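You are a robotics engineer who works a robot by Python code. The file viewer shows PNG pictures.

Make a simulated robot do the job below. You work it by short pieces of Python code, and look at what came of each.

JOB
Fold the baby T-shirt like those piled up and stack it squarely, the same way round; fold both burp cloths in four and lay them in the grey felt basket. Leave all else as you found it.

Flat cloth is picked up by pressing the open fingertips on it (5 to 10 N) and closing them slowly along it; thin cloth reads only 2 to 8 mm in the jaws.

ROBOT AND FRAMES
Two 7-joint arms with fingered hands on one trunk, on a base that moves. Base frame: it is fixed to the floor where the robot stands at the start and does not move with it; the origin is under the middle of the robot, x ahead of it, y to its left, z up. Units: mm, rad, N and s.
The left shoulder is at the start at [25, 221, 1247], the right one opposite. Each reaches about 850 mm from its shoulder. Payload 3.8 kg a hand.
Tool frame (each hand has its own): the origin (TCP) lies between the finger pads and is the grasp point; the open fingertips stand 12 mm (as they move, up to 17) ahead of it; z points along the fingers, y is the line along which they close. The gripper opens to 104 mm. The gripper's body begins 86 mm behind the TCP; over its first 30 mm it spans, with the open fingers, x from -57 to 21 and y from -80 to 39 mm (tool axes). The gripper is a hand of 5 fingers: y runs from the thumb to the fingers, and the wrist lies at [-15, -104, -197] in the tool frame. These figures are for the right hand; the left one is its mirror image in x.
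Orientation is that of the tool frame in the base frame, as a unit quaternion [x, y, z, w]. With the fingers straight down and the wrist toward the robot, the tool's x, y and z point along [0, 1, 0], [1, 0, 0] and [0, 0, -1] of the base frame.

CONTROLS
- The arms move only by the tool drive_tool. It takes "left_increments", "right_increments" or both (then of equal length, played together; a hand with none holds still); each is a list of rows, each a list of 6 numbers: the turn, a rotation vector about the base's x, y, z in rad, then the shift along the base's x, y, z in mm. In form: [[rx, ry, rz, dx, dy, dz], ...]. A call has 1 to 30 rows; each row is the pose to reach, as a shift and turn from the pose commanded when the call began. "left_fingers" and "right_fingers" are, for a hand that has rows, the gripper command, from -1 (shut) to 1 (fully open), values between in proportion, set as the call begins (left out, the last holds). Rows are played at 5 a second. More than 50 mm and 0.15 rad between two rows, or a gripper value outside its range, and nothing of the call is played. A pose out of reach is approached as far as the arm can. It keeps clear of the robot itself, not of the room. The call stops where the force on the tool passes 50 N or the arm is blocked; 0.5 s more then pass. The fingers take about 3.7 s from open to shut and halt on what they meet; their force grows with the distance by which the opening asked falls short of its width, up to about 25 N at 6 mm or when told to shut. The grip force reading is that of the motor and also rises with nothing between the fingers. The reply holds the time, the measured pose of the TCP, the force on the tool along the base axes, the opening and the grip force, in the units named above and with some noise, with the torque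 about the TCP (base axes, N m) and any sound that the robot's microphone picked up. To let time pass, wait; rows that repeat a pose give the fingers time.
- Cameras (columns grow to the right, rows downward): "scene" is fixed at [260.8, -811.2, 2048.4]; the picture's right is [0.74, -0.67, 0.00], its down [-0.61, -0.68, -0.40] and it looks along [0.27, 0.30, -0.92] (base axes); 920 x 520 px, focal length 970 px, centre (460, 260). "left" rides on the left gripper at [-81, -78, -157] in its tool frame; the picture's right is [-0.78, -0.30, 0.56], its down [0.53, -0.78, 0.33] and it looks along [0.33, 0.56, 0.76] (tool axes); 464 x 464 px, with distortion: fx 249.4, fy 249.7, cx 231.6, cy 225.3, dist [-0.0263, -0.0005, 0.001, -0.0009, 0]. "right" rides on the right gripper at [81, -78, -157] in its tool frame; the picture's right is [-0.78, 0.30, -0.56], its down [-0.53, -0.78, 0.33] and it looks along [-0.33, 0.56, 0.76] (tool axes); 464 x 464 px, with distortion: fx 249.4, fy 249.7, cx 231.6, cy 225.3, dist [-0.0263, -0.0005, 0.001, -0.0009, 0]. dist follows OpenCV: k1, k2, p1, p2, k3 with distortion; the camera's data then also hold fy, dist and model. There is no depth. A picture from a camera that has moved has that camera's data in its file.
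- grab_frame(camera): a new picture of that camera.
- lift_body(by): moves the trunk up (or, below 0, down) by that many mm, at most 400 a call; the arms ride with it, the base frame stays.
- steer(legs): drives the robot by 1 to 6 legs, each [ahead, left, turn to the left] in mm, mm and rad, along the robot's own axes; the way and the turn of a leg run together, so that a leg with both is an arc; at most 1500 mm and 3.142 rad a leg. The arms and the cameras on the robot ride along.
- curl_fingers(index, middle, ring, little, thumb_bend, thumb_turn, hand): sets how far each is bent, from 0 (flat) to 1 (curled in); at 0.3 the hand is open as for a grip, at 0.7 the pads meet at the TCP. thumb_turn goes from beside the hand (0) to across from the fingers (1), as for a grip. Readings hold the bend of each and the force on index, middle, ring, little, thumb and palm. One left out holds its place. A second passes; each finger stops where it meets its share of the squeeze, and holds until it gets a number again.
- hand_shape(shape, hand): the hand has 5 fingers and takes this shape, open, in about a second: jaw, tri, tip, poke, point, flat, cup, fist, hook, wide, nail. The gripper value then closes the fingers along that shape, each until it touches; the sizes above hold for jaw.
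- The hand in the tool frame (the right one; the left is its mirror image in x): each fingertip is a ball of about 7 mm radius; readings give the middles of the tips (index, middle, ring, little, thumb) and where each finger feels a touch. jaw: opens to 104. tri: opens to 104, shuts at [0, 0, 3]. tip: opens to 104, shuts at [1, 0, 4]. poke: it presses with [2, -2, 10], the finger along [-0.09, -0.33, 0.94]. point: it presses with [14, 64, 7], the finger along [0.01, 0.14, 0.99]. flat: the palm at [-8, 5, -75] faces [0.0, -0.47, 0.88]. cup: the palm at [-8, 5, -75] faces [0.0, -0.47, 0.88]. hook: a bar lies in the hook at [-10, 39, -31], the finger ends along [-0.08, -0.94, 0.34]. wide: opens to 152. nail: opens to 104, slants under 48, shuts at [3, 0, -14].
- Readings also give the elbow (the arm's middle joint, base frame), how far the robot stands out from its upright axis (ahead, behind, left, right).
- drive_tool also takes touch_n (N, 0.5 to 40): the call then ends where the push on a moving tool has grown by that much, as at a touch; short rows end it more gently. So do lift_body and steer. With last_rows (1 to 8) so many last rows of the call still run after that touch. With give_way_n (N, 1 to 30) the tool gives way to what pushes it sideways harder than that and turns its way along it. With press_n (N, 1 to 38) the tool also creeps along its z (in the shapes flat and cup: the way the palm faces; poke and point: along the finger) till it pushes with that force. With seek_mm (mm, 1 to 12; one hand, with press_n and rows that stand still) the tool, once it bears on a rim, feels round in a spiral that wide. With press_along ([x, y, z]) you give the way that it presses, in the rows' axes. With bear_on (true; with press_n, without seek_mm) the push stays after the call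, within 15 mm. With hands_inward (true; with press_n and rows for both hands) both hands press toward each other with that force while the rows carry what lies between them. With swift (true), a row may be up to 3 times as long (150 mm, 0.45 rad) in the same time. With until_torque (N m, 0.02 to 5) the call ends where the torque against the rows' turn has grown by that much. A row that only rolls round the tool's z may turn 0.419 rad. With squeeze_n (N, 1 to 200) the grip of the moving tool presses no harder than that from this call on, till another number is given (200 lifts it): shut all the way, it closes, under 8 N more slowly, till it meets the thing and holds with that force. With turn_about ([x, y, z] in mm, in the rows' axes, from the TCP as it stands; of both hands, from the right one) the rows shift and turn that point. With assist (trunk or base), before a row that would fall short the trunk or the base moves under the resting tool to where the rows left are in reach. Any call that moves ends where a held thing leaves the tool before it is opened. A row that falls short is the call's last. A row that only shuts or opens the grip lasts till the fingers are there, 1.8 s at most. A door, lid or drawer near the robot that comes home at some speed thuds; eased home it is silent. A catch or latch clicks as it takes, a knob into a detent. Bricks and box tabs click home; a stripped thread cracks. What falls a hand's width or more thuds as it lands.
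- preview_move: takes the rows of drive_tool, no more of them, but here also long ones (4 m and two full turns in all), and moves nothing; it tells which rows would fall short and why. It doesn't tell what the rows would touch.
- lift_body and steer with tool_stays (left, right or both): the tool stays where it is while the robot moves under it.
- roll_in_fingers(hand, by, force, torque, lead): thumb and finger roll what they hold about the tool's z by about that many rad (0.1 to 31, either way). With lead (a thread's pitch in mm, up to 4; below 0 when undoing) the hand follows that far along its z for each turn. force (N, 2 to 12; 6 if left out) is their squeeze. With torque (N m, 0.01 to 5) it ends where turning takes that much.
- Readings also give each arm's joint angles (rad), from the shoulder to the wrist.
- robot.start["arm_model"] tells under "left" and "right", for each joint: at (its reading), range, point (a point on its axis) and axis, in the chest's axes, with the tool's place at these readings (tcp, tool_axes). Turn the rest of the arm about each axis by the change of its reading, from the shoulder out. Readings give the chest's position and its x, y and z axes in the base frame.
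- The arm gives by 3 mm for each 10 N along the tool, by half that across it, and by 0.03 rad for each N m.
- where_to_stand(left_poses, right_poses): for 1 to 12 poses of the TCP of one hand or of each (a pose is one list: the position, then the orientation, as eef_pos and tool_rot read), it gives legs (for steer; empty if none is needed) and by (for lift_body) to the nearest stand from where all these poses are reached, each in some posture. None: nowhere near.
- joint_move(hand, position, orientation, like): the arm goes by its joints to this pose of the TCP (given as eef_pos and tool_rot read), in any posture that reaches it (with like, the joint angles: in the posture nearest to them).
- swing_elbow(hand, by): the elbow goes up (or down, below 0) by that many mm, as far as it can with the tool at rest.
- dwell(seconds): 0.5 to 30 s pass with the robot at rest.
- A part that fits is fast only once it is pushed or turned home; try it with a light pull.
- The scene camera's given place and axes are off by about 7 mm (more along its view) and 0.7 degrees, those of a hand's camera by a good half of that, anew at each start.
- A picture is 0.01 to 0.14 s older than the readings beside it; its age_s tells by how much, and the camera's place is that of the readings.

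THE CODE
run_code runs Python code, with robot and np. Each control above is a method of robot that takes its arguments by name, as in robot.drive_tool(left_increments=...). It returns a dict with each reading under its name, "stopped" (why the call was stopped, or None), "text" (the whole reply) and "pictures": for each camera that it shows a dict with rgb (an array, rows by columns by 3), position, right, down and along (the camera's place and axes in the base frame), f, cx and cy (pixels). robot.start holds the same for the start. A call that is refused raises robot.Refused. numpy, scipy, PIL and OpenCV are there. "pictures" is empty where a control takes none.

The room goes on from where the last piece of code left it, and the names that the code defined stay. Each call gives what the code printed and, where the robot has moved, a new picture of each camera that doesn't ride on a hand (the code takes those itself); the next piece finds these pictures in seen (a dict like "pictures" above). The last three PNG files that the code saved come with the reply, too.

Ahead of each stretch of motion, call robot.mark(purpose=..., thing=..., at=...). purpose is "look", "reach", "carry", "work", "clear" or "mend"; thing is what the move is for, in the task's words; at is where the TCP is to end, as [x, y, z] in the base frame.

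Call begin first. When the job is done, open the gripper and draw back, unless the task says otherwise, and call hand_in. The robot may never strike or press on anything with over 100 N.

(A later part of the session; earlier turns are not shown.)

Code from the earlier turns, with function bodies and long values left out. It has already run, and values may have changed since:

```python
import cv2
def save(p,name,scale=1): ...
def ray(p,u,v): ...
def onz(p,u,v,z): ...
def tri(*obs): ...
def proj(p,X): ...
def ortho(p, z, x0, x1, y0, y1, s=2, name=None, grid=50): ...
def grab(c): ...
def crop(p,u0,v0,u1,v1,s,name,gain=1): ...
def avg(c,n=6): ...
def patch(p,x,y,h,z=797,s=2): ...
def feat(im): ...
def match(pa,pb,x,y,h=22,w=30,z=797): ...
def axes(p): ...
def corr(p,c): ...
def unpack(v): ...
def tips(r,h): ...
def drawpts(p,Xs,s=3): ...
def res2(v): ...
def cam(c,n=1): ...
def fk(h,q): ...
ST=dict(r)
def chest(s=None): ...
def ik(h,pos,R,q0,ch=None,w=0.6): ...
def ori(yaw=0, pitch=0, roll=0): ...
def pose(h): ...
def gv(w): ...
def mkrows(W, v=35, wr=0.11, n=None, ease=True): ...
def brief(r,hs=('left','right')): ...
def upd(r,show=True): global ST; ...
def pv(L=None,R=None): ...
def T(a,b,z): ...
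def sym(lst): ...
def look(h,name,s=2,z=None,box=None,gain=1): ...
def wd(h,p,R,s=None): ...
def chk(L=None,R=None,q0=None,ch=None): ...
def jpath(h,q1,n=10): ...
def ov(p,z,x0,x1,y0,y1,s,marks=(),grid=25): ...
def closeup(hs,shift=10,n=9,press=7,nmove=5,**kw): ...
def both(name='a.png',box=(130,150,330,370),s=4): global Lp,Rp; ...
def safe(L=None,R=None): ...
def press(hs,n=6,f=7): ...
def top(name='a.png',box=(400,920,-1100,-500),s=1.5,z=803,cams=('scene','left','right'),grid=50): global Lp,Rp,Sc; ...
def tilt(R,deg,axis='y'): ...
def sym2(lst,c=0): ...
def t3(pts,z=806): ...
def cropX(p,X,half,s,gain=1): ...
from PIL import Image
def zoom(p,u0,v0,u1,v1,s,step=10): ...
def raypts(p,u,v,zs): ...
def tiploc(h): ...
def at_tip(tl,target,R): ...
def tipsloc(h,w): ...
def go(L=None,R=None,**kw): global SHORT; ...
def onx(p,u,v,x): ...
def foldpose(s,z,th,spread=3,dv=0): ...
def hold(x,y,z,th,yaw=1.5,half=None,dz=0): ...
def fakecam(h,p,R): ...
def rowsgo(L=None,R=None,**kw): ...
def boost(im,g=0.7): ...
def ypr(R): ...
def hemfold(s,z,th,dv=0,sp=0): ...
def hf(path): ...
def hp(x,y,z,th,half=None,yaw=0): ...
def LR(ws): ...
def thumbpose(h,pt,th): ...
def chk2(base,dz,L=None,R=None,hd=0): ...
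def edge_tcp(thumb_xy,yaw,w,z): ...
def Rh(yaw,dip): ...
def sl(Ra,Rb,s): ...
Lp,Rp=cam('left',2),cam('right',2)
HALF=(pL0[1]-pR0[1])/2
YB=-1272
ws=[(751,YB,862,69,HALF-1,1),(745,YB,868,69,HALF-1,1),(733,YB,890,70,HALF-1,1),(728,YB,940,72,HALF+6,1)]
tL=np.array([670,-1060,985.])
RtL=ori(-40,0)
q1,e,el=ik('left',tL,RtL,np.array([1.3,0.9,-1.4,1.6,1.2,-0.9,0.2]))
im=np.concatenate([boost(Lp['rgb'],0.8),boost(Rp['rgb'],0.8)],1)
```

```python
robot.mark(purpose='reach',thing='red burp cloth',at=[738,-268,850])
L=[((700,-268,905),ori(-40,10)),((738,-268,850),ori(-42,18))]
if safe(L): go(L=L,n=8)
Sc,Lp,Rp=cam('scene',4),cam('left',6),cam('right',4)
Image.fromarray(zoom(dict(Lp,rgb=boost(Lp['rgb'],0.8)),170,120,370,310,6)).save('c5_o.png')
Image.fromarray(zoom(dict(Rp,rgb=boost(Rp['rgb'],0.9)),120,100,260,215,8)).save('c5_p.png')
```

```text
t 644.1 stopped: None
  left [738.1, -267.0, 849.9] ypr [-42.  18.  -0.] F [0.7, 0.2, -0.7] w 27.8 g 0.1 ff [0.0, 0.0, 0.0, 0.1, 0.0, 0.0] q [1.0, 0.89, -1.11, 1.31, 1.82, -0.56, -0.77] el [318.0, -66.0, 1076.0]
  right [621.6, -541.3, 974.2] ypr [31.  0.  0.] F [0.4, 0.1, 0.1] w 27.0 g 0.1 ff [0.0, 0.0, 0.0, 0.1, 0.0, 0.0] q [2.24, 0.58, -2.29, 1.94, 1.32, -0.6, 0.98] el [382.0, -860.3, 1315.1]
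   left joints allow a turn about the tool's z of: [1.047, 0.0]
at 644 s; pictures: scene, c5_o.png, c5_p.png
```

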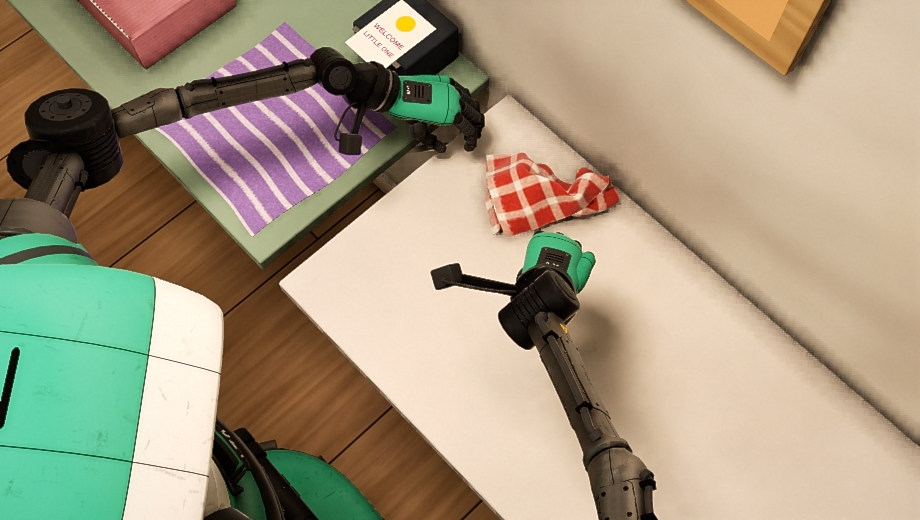

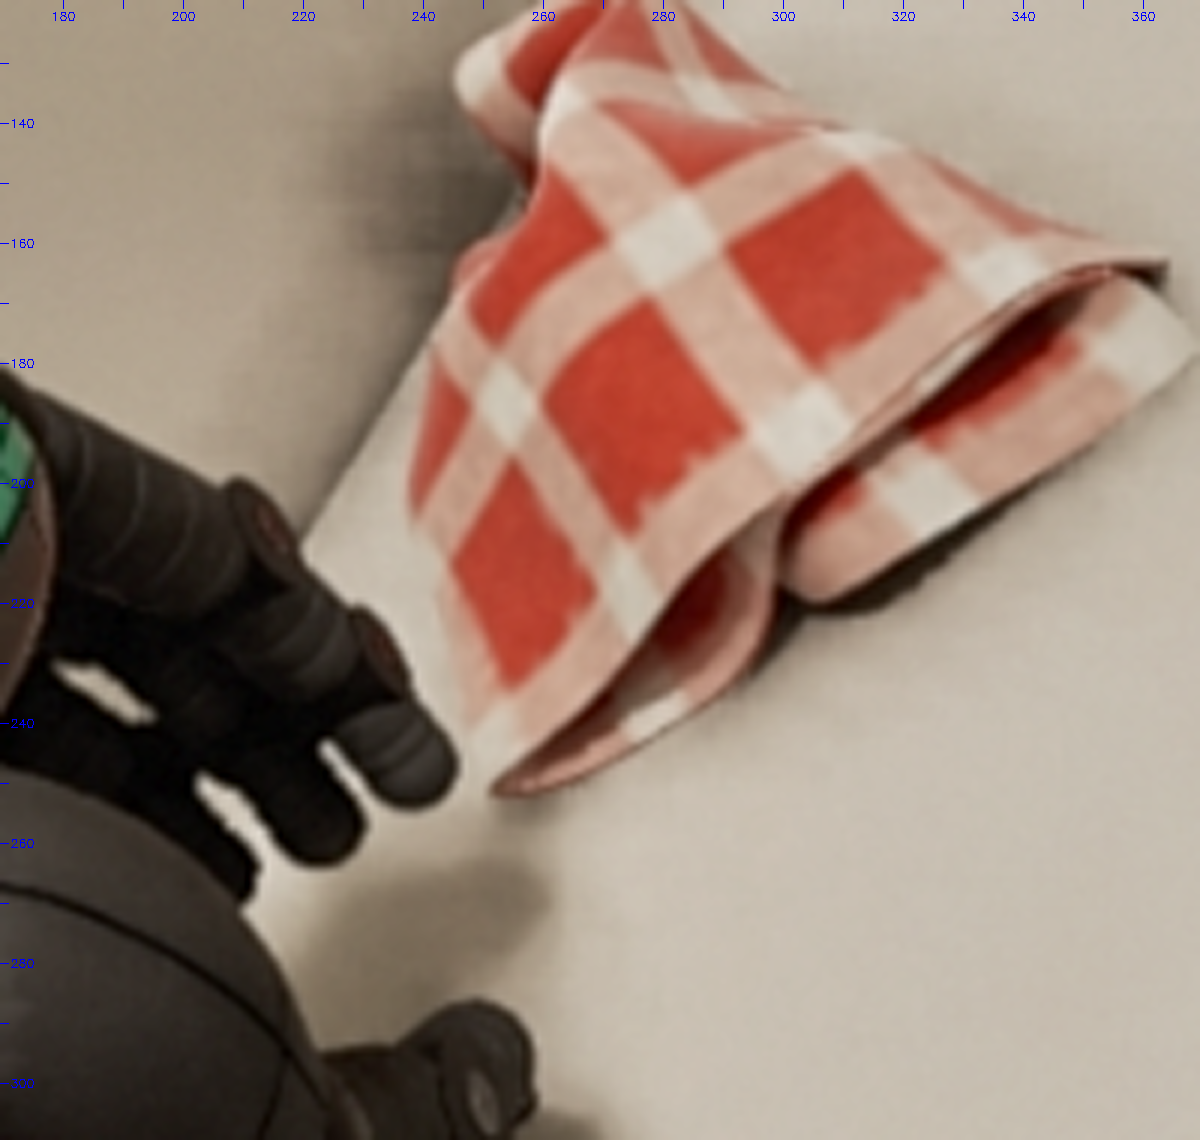

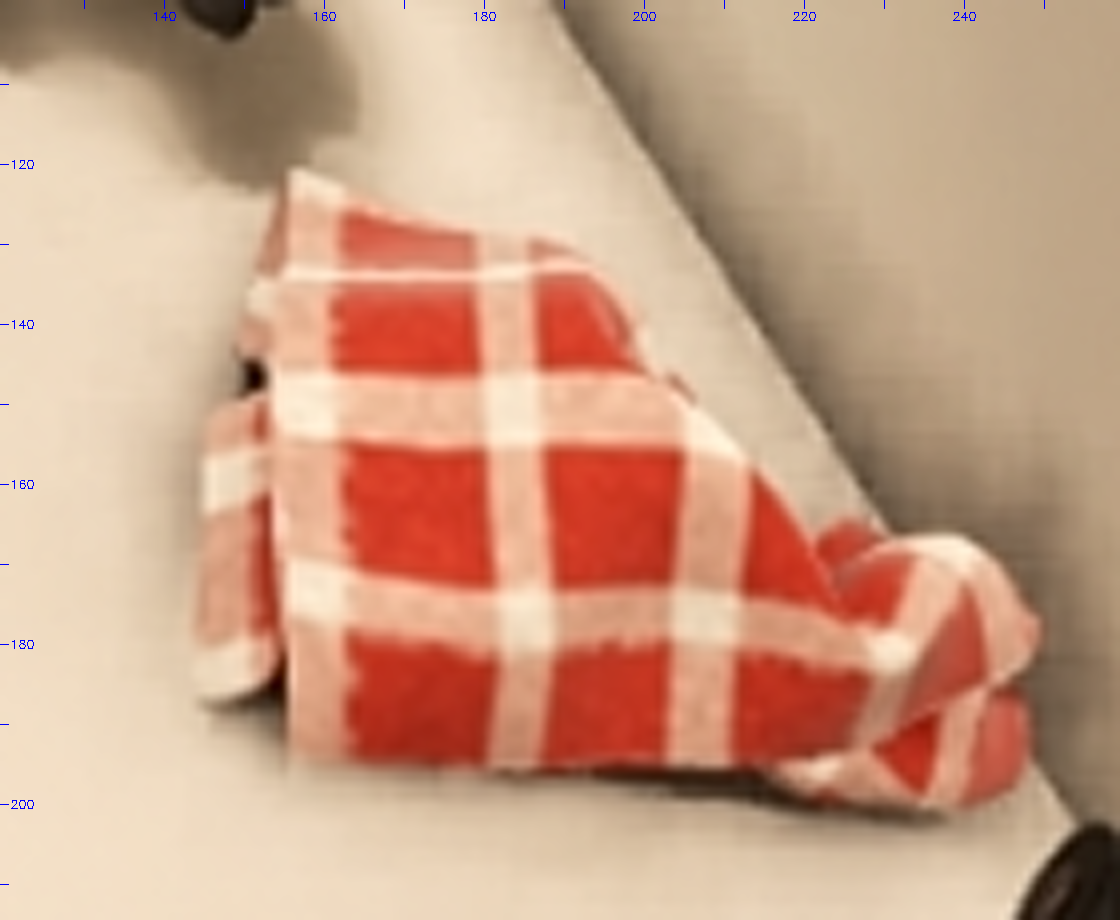

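```python
print('Q',tri((Lp,364,163),(Rp,156,195),(Sc,506,236)))
print('S1 near',tri((Lp,337,165),(Rp,158,174),(Sc,501,215)))
print('S2 near',tri((Lp,303,191),(Rp,158,150),(Sc,494,193)))
print('S3 near',tri((Lp,275,218),(Rp,158,134),(Sc,490,173)))
print('R1',tri((Lp,250,246),(Rp,157,122),(Sc,488,156)))
print('x(1,1)',tri((Lp,310,143),(Rp,185,177),(Sc,527,211)))
print('right edge 1',tri((Rp,184,196),(Sc,534,229)),'2',tri((Rp,207,196),(Sc,561,218)))
print('low piece S7',tri((Lp,360,180),(Rp,148,185),(Sc,494,230)),'S8',tri((Lp,325,204),(Rp,148,160),(Sc,488,205)))
print('low end',tri((Lp,305,218),(Rp,148,151)))
```

```text
Q (array([ 705.4, -411.3,  803.6]), [4.0, 5.0, 1.5])
S1 near (array([ 714.3, -389.4,  825.5]), [4.0, 5.6, 1.8])
S2 near (array([ 730.7, -357. ,  830.2]), [4.0, 3.8, 0.3])
S3 near (array([ 749.6, -328.4,  826.1]), [3.8, 4.3, 0.6])
R1 (array([ 771.1, -299.9,  814.7]), [5.3, 5.8, 0.9])
x(1,1) (array([ 744.7, -410.8,  835.9]), [6.0, 4.7, 1.3])
right edge 1 (array([ 744.3, -429. ,  801.2]), [1.1, 1.1]) 2 (array([ 784.6, -443.4,  802.3]), [1.9, 1.9])
low piece S7 (array([ 701.7, -392.2,  802.4]), [4.7, 4.0, 1.8]) S8 (array([ 719.1, -358.6,  810.1]), [4.0, 3.6, 0.6])
low end (array([ 731.4, -342.7,  808. ]), [5.8, 5.8])
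at 644 s; pictures: none, as the robot has not moved
```

```python
import inspect
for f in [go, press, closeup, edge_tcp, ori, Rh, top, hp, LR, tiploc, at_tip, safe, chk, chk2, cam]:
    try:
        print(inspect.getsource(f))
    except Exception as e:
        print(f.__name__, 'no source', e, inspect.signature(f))
print(pose('left'), pose('right'))
top('d0_top', box=(560,920,-620,-200), s=2.5)
```

```text
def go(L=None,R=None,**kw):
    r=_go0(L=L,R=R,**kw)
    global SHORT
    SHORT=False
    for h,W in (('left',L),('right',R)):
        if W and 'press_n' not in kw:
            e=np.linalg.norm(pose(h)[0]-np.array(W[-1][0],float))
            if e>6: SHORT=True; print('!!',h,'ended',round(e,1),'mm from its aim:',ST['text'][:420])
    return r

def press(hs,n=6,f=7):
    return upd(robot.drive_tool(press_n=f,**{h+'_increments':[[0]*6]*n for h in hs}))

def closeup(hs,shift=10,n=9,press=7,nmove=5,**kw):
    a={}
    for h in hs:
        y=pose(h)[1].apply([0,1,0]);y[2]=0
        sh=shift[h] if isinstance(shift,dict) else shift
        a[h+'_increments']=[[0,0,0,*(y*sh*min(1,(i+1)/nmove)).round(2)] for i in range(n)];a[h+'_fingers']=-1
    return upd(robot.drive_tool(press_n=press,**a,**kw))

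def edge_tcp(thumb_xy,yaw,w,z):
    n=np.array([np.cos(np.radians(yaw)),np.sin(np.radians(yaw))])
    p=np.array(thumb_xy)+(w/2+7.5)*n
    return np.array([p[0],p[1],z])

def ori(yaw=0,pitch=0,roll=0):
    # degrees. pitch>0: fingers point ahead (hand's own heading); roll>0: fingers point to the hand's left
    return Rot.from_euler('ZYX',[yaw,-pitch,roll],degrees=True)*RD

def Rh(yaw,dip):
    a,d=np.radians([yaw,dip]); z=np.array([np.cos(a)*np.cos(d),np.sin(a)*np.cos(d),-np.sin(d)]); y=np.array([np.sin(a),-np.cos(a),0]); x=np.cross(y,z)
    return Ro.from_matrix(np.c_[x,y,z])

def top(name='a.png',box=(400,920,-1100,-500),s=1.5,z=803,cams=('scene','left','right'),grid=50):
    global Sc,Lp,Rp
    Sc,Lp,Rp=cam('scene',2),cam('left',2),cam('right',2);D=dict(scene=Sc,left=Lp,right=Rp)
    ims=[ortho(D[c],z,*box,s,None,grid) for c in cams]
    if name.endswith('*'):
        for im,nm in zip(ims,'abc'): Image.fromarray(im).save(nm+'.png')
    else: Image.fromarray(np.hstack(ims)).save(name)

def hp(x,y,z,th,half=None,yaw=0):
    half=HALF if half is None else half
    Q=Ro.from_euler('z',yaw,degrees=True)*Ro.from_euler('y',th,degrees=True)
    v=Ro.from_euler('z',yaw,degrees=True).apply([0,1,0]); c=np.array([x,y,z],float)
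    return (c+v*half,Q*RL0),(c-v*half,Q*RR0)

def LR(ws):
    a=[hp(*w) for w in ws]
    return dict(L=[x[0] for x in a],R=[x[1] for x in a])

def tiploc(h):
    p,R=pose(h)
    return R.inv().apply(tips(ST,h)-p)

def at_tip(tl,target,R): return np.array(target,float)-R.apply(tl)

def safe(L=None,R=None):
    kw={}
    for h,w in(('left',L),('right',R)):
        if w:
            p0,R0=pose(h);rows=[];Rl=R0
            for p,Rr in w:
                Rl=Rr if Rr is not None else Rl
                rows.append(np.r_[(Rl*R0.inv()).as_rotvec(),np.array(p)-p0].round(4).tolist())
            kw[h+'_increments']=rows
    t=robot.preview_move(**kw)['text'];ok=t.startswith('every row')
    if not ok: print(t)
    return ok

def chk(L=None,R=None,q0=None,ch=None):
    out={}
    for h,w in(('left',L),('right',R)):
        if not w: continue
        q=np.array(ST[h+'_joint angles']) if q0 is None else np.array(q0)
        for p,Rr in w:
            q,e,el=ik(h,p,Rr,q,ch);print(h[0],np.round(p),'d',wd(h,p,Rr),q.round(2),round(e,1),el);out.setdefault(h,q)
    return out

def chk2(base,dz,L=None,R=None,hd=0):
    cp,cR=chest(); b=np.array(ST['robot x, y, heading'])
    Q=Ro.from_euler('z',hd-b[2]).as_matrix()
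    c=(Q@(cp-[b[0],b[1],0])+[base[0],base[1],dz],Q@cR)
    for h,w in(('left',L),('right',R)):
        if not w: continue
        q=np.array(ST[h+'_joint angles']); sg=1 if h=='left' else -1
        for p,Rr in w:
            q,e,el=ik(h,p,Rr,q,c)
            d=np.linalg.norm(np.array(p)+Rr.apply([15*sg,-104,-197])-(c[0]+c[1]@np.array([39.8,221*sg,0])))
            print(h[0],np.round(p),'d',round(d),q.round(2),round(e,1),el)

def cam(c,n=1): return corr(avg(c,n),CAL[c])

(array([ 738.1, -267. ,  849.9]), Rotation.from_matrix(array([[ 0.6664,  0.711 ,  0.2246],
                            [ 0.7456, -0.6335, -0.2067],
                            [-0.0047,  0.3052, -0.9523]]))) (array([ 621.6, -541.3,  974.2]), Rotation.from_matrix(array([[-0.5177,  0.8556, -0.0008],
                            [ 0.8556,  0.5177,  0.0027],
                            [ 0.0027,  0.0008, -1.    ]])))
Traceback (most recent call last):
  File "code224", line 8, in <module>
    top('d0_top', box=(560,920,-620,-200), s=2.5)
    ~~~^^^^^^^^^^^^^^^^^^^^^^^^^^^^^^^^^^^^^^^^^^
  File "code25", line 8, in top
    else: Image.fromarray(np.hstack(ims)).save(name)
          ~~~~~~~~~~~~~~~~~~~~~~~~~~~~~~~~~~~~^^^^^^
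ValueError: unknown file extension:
at 644 s; pictures: none, as the robot has not moved
```

```python
top('d0_top.png', box=(620,920,-560,-240), s=2.0)
Image.fromarray(Sc['rgb']).save('d0_sc.png')
Image.fromarray(np.hstack([Lp['rgb'],Rp['rgb']])).resize((1856,928),Image.LANCZOS).save('d0_h.png')
```

```text
at 644 s; pictures: d0_top.png, d0_sc.png, d0_h.png
```

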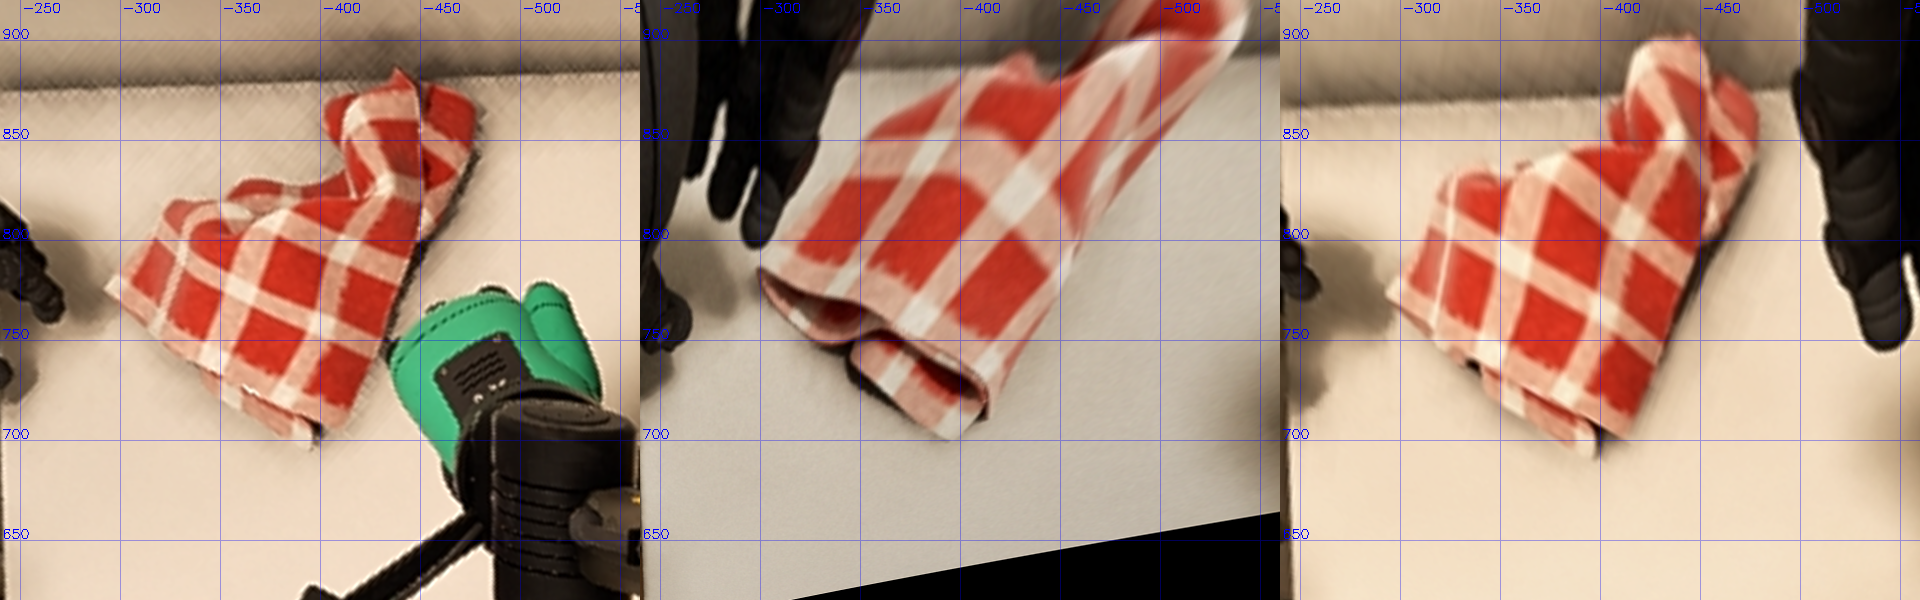

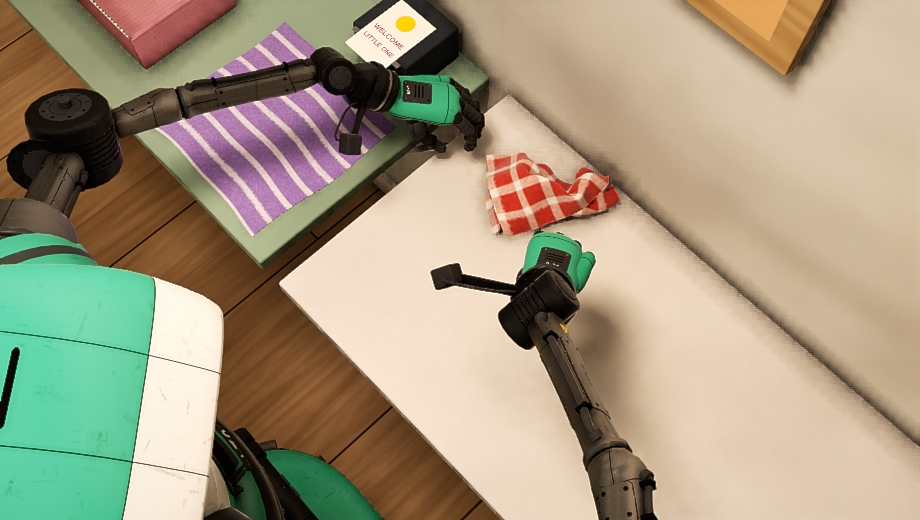

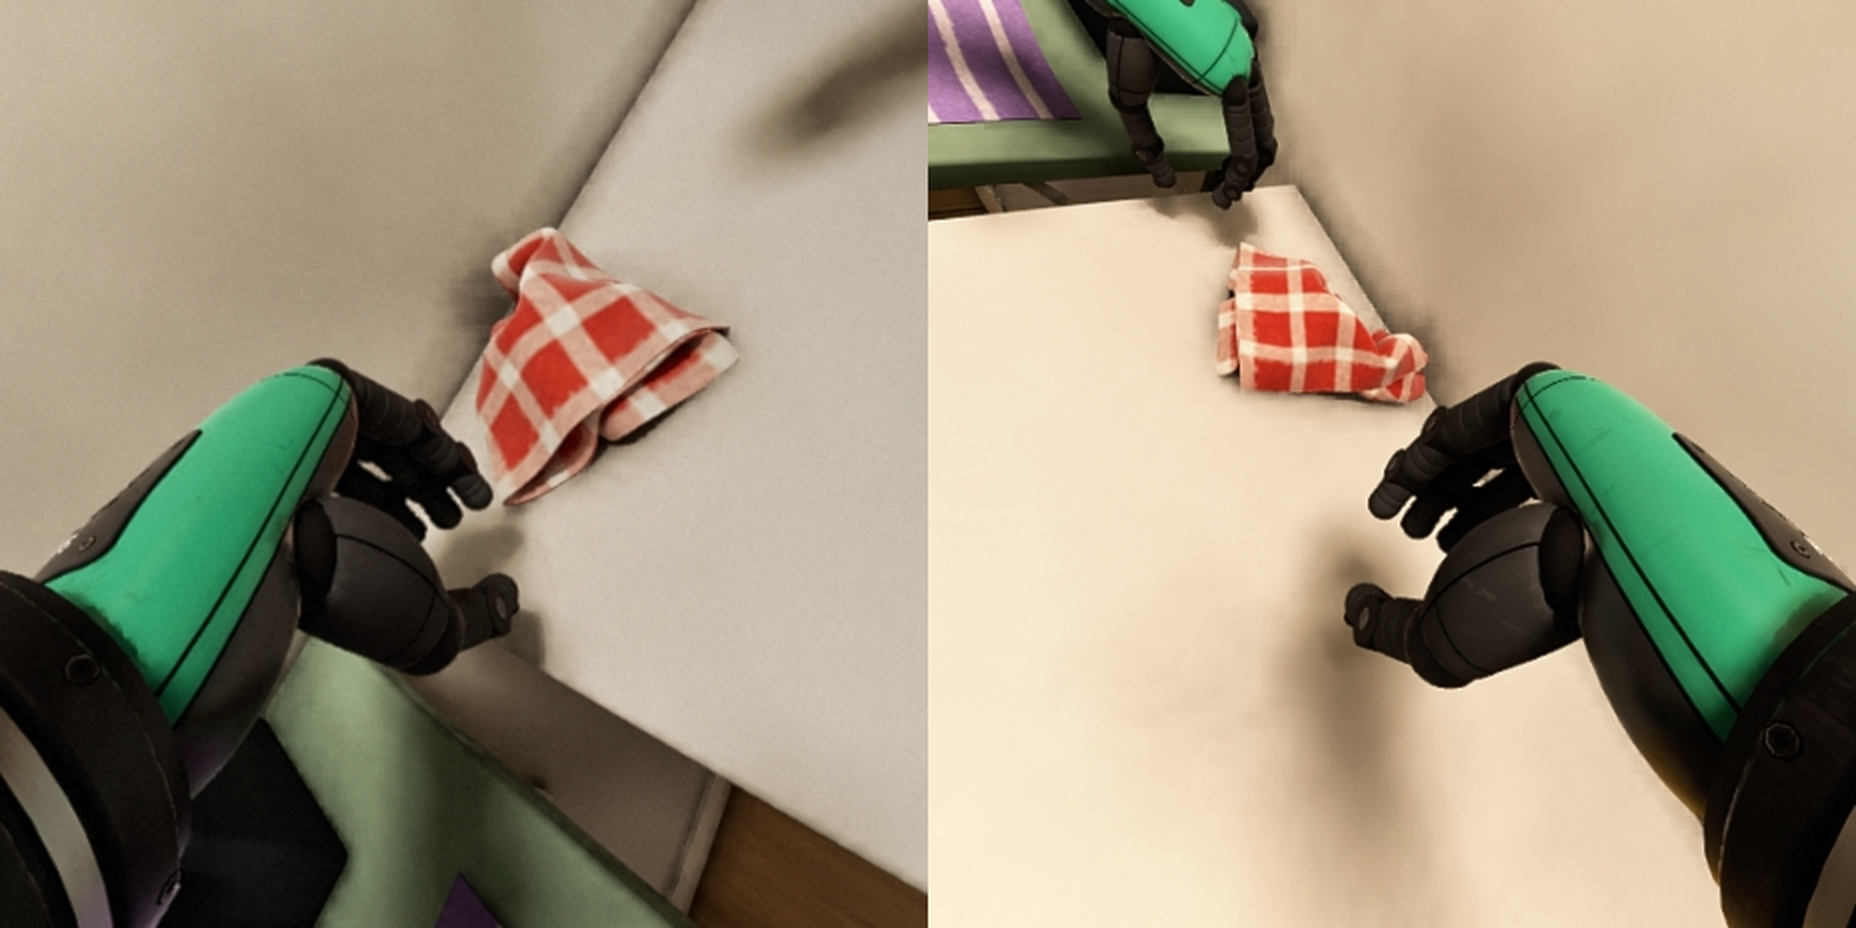

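```python
Lp=cam('left',8);Rp=cam('right',8);Sc=cam('scene',8)
Image.fromarray(zoom(Lp,230,105,380,265,7)).save('d1_l.png')
Image.fromarray(zoom(Rp,135,110,260,215,9)).save('d1_r.png')
Image.fromarray(zoom(Sc,470,135,635,250,8)).save('d1_s.png')
```

```text
at 644 s; pictures: d1_l.png, d1_r.png, d1_s.png
```

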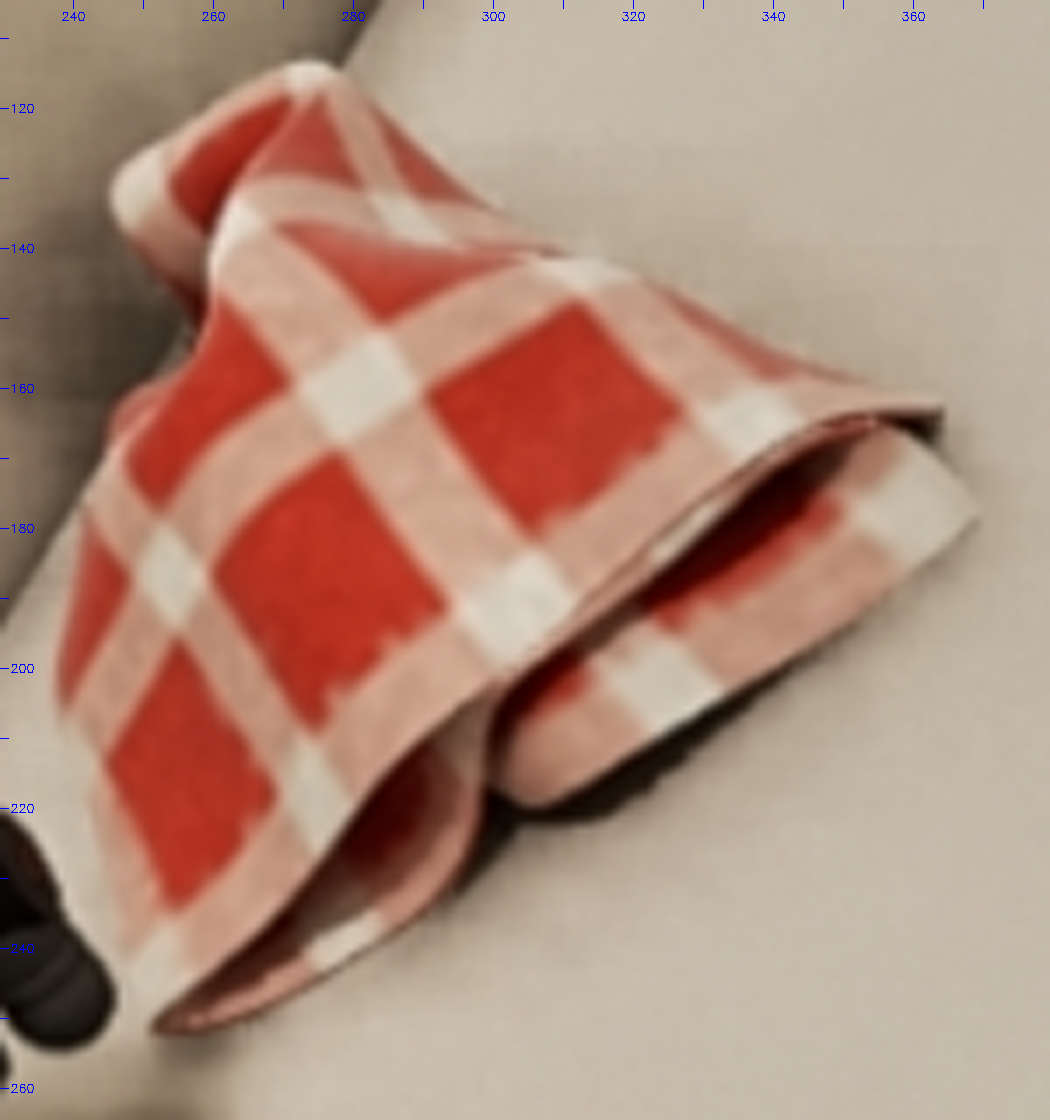

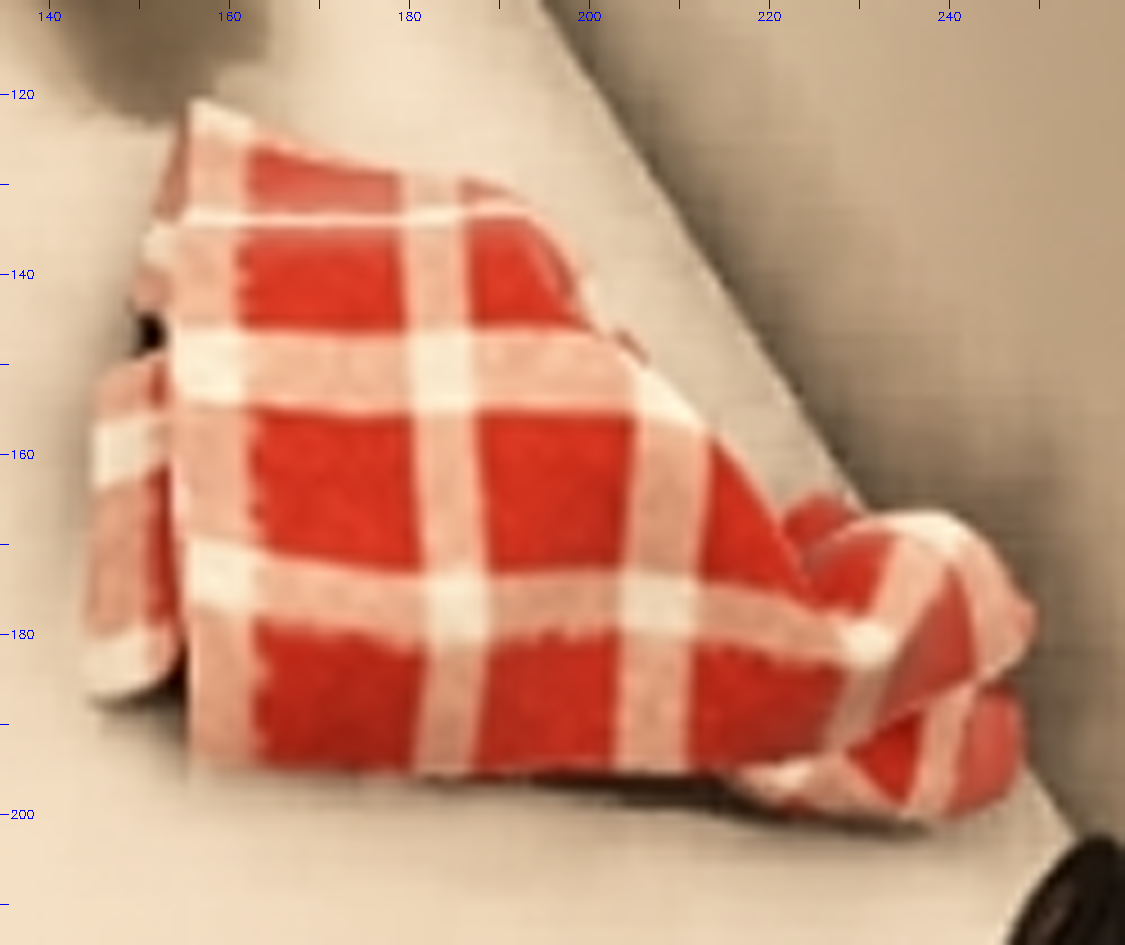

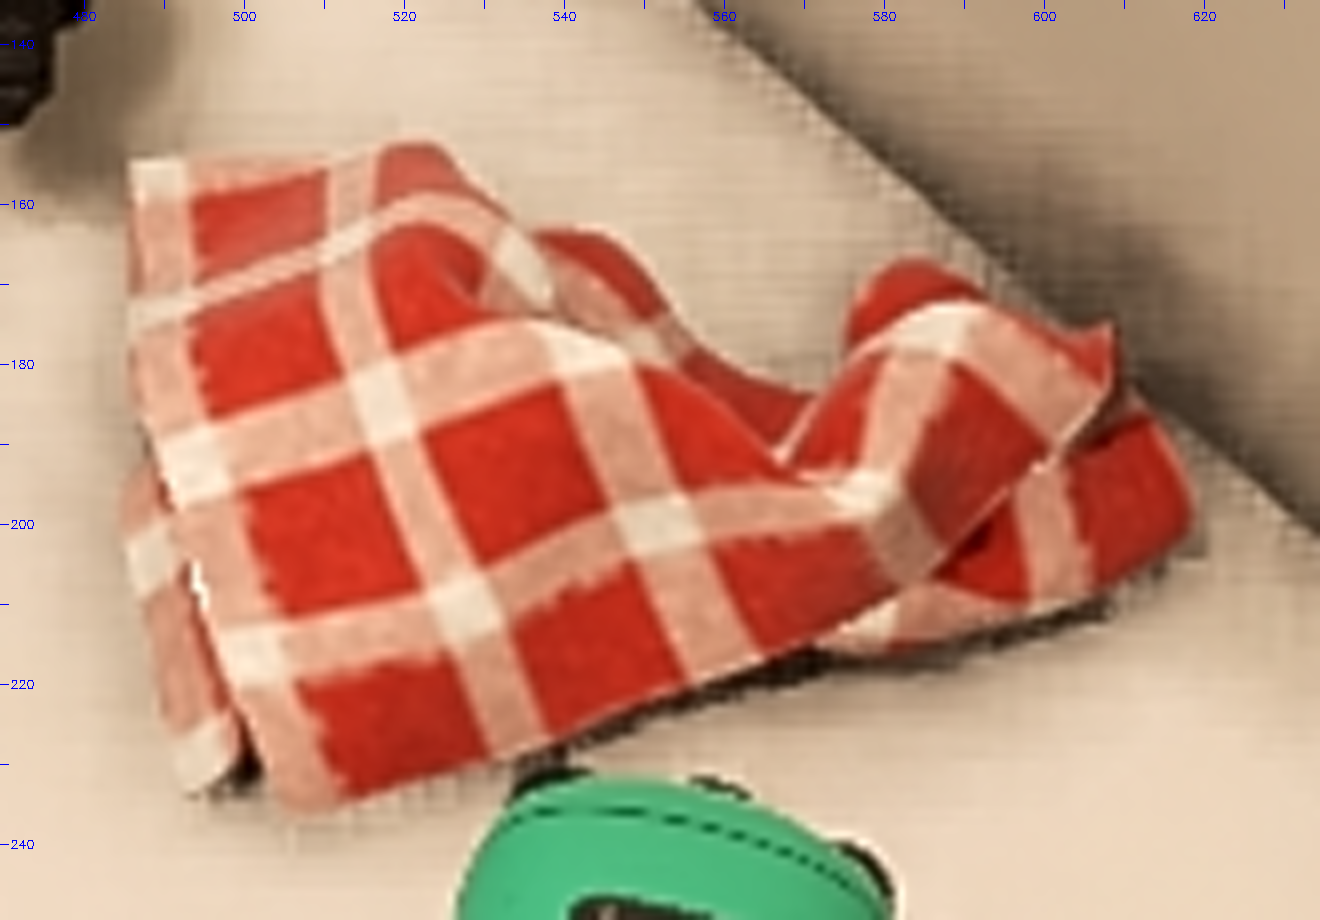

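```python
print(tiploc('right').round(1)); print(tiploc('left').round(1))
Q=np.array([706,-411.]); e=np.array([.91,-.41]); nn=np.array([.41,.91])
Rr=ori(64,0)
tl=tiploc('right')[0]
def RP(along,ins,z,R=Rr): return at_tip(tl,[*(Q+e*along+nn*ins),z],R)
W=[(RP(11,8,862),Rr),(RP(11,7,811),Rr),(RP(11,-60,811),Rr),(RP(11,-200,811),Rr),([640,-590,815],ori(-15,0))]
chk(R=W); print(safe(R=W))
print('green table', tri((Sc,253,237),(Sc,253,237)) if 0 else '', {k:ST[k] for k in ST if 'elbow' in k})
```

```text
[[  5.6  19.9   4.4]
 [-10.1  20.    4.2]
 [-26.3  19.4  -0. ]
 [-42.6  22.9 -12.9]
 [  0.3 -21.    2.8]]
[[ -5.6  19.3   3.9]
 [ 10.9  19.9   4.3]
 [ 27.4  20.6   0.3]
 [ 42.8  22.6 -12.3]
 [ -0.3 -21.5   3.4]]
r [ 716. -429.  866.] d 575 [ 1.39  0.19 -1.5   0.98  1.59 -0.83 -0.42] 0.0 [ 438. -743. 1115.]
r [ 715. -429.  815.] d 588 [ 1.23  0.12 -1.34  0.86  1.44 -0.83 -0.53] 0.0 [ 425. -725. 1075.]
r [ 688. -490.  815.] d 546 [ 1.12  0.37 -1.24  1.2   1.33 -0.89 -0.46] 0.0 [ 403. -798. 1054.]
r [ 630. -618.  815.] d 477 [ 0.93  0.8  -1.1   1.59  1.39 -0.91 -0.53] 0.0 [ 332. -909. 1053.]
r [ 640 -590  815] d 443 [ 0.83  0.54 -1.1   1.75  0.26 -1.46  1.29] 0.0 [ 344. -846. 1005.]
True
green table  {'left_elbow': [318.0, -66.0, 1076.0], 'right_elbow': [382.0, -860.3, 1315.1]}
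at 644 s; pictures: scene
```

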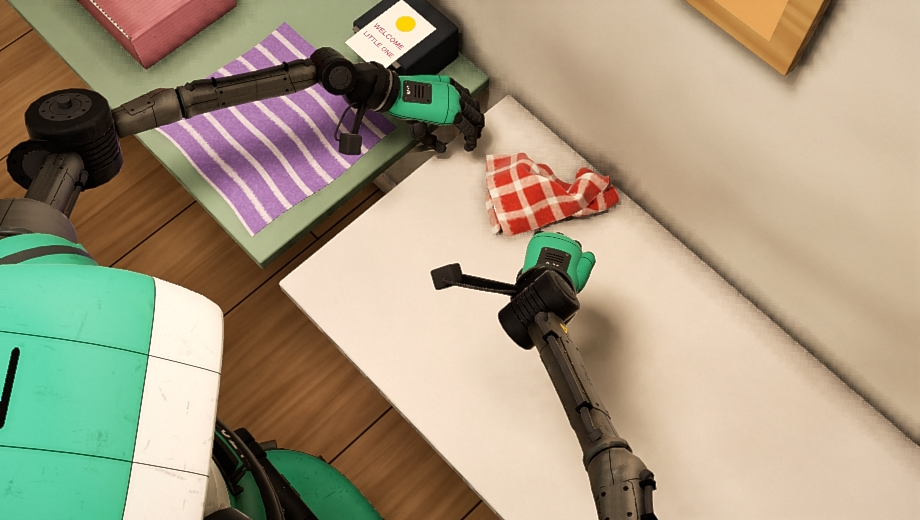

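```python
robot.mark(purpose='reach',thing='red burp cloth, free corner',at=[715,-429,815])
p=RP(11,6,852)
go(R=[((690,-465,905),ori(54,0)),(p,Rr)],n=10)
print(tips(ST,'right').round(0), ST['right_joint angles'])
Lp=cam('left',4);Rp=cam('right',4);Sc=cam('scene',2)
def mk(p,pts,box,s):
    im=zoom(p,*box,s)
    for X in pts:
        u,v=np.array(proj(p,np.array(X,float))).ravel()[:2]
        cv2.circle(im,(int((u-box[0]+.5)*s),int((v-box[1]+.5)*s)),4,(0,255,0),1)
    return im
T=tips(ST,'right')
pts=[*T[:3],*[[t[0],t[1],803] for t in T[:3]],[706,-411,804]]
Image.fromarray(mk(Lp,pts,(250,70,420,260),6)).save('d2_l.png')
Image.fromarray(mk(Rp,pts,(120,130,340,350),5)).save('d2_r.png')
```

```text
t 646.7 stopped: None
  left [737.9, -267.1, 849.8] ypr [-42.  18.  -0.] F [0.4, 0.0, -0.5] w 27.8 g 0.1 ff [0.1, 0.0, 0.0, 0.0, 0.0, 0.0] q [1.0, 0.89, -1.11, 1.31, 1.82, -0.56, -0.77] el [318.0, -66.0, 1076.0]
  right [714.1, -430.1, 856.7] ypr [64.  0.  0.] F [0.2, 0.0, 0.2] w 27.0 g 0.0 ff [0.1, 0.0, 0.1, 0.0, 0.0, 0.1] q [1.53, 0.18, -1.81, 0.97, 1.9, -0.68, -0.48] el [445.1, -741.2, 1146.0]
   right joints allow a turn about the tool's z of: [0.175, -0.349]
[[ 718. -410.  852.]
 [ 732. -417.  853.]
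 [ 746. -424.  857.]
 [ 762. -428.  869.]
 [ 705. -449.  854.]] [1.531, 0.178, -1.806, 0.974, 1.902, -0.675, -0.475]
at 647 s; pictures: scene, d2_l.png, d2_r.png
```

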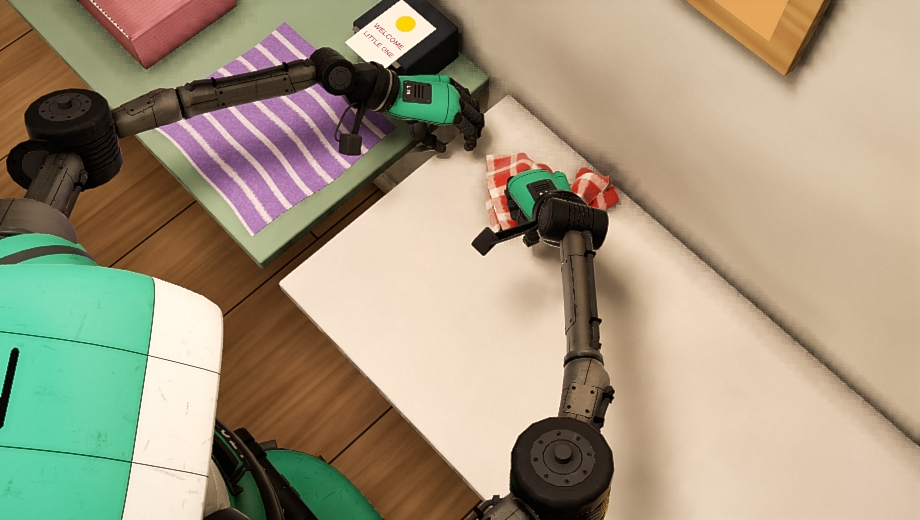

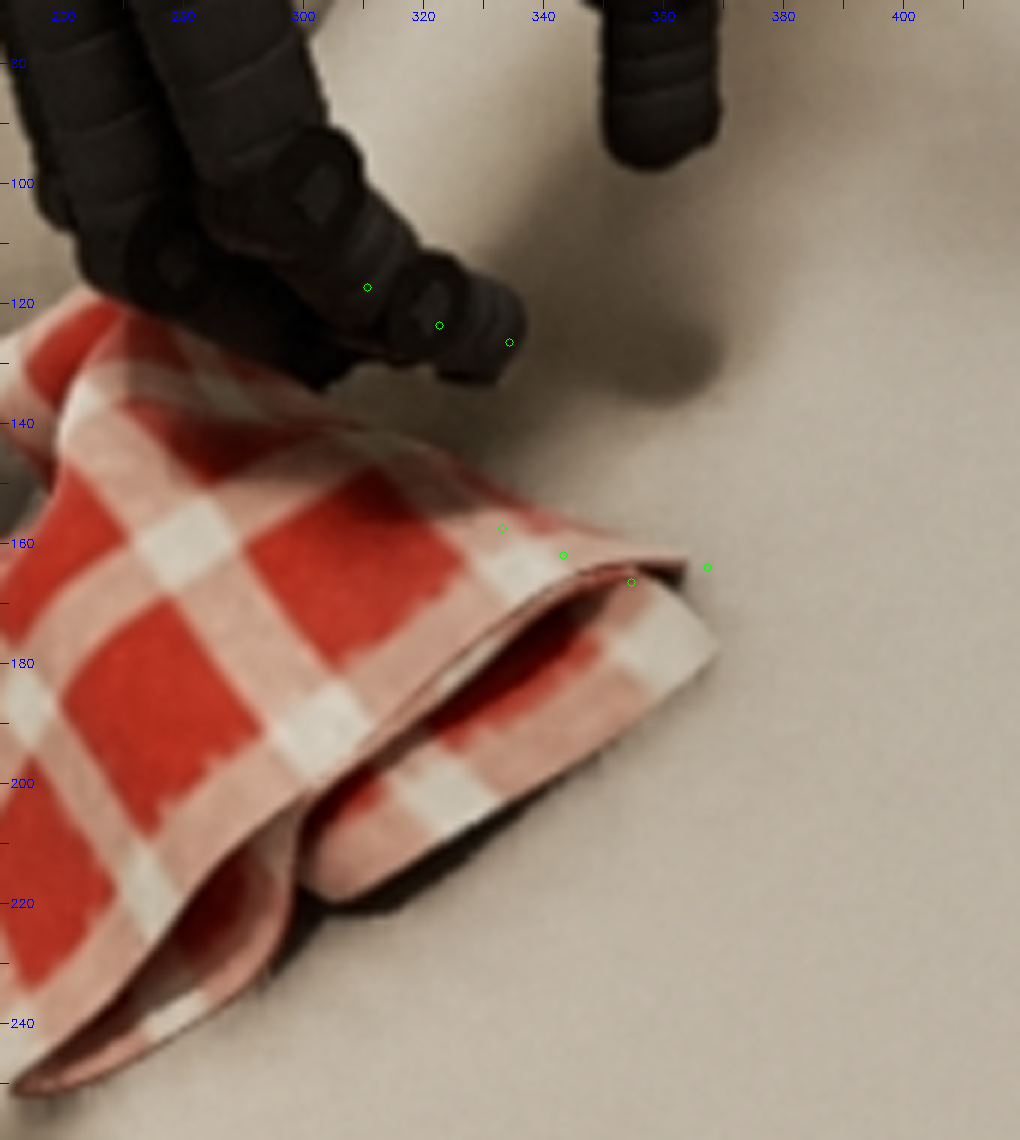

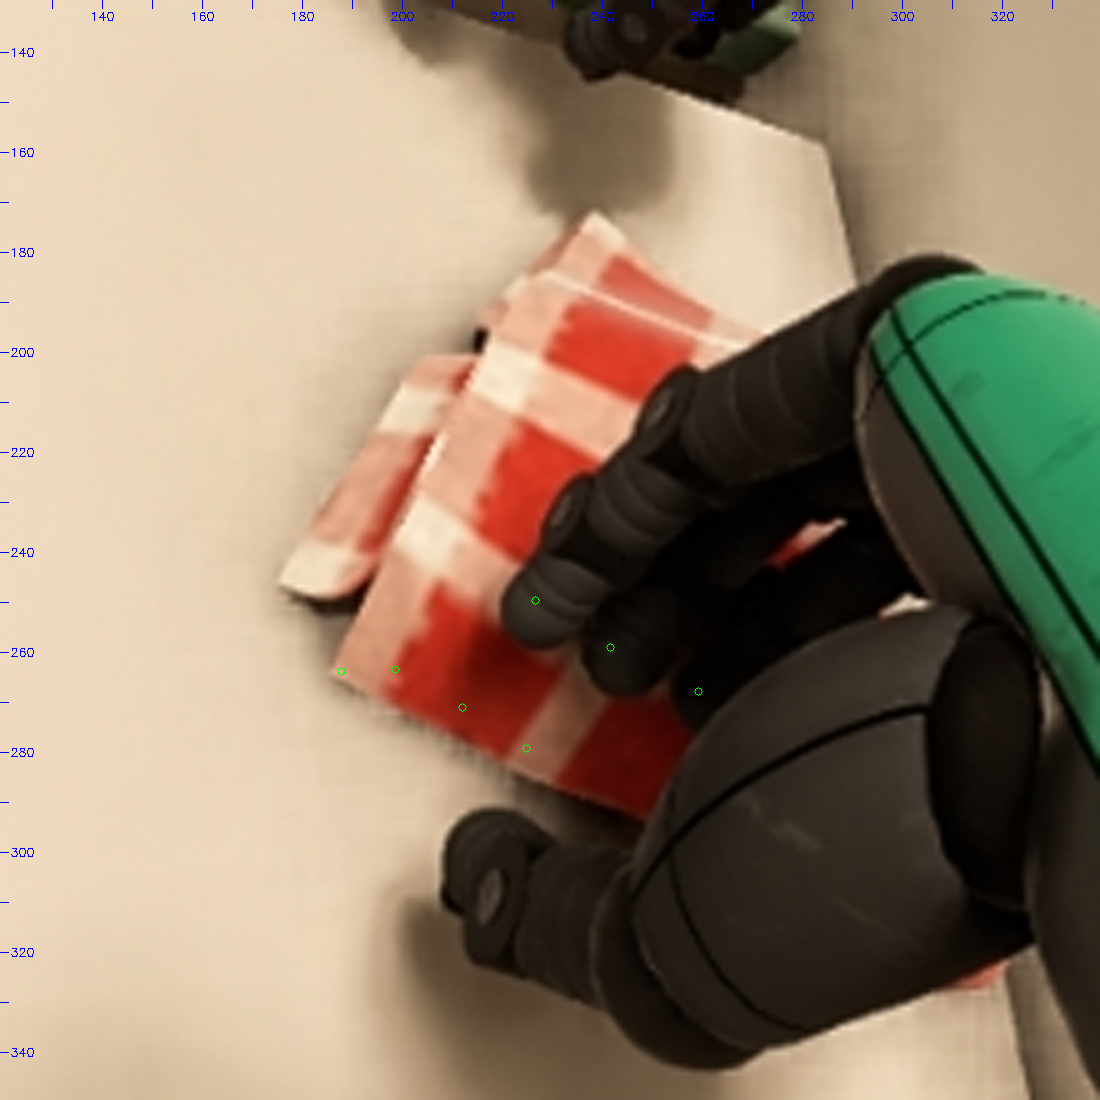

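```python
robot.mark(purpose='work',thing='red burp cloth, draw the corner out',at=[695,-472,815])
R2=ori(64,-3)
go(R=[(RP(11,7,828,R2),R2),(RP(11,4,814,R2),R2)],n=5)
press(['right'],4,4)
print(tips(ST,'right').round(0))
d=np.r_[-nn*48,0]
upd(robot.drive_tool(right_increments=[[0,0,0,*(d*s).round(2)] for s in (0.1,0.25,0.45,0.65,0.85,1)],press_n=4))
def look(tag,lb=(230,70,440,280),rb=(100,110,340,350)):
    global Lp,Rp,Sc
    Lp=cam('left',3);Rp=cam('right',3);Sc=cam('scene',2)
    Image.fromarray(zoom(Lp,*lb,1000//max(lb[2]-lb[0],lb[3]-lb[1]))).save(tag+'_l.png')
    Image.fromarray(zoom(Rp,*rb,1000//max(rb[2]-rb[0],rb[3]-rb[1]))).save(tag+'_r.png')
look('d3')
```

```text
t 648.2 stopped: None
  left [737.9, -267.2, 849.6] ypr [-42.  18.  -0.] F [0.5, 0.2, -0.6] w 27.8 g 0.1 ff [0.0, 0.0, 0.1, 0.0, 0.0, 0.0] q [1.0, 0.89, -1.11, 1.31, 1.82, -0.56, -0.77] el [318.0, -66.0, 1076.0]
  right [714.3, -432.2, 819.5] ypr [64. -3. -0.] F [0.3, 0.3, 0.6] w 27.0 g 0.0 ff [0.0, 0.0, 0.1, 0.1, 0.0, 0.1] q [1.48, 0.09, -1.85, 0.84, 1.93, -0.69, -0.53] el [443.3, -716.1, 1130.1]
   right joints allow a turn about the tool's z of: [0.175, -0.349]
t 649.3 stopped: None
  left [737.8, -267.2, 849.7] ypr [-42.  18.  -0.] F [0.5, 0.1, -0.6] w 27.8 g 0.1 ff [0.0, 0.0, 0.0, 0.0, 0.0, 0.0] q [1.0, 0.89, -1.11, 1.31, 1.82, -0.56, -0.77] el [318.0, -66.0, 1076.0]
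  right [714.2, -432.5, 814.9] ypr [64. -3. -0.] F [0.3, 0.1, 2.0] w 26.3 g 0.0 ff [0.0, 0.0, 0.1, 0.0, 0.0, 0.0] q [1.47, 0.09, -1.84, 0.82, 1.92, -0.69, -0.54] el [441.9, -714.9, 1127.1]
   right joints allow a turn about the tool's z of: [0.175, -0.175]
[[ 718. -412.  809.]
 [ 732. -419.  810.]
 [ 746. -427.  814.]
 [ 763. -430.  827.]
 [ 705. -451.  813.]]
t 651.1 stopped: None
  left [737.7, -267.2, 849.7] ypr [-42.  18.  -0.] F [0.5, 0.0, -0.5] w 27.8 g 0.1 ff [0.0, 0.0, 0.0, 0.0, 0.0, 0.1] q [1.0, 0.89, -1.11, 1.31, 1.82, -0.56, -0.77] el [318.0, -66.1, 1075.0]
  right [695.1, -476.1, 814.6] ypr [64. -3. -0.] F [0.8, 1.0, 2.9] w 27.3 g 0.0 ff [0.0, 0.0, 0.1, 0.0, 0.0, 0.1] q [1.51, 0.29, -1.87, 1.09, 1.86, -0.64, -0.45] el [439.2, -771.9, 1138.0]
   right joints allow a turn about the tool's z of: [0.175, -0.524]
at 651 s; pictures: scene, d3_l.png, d3_r.png
```

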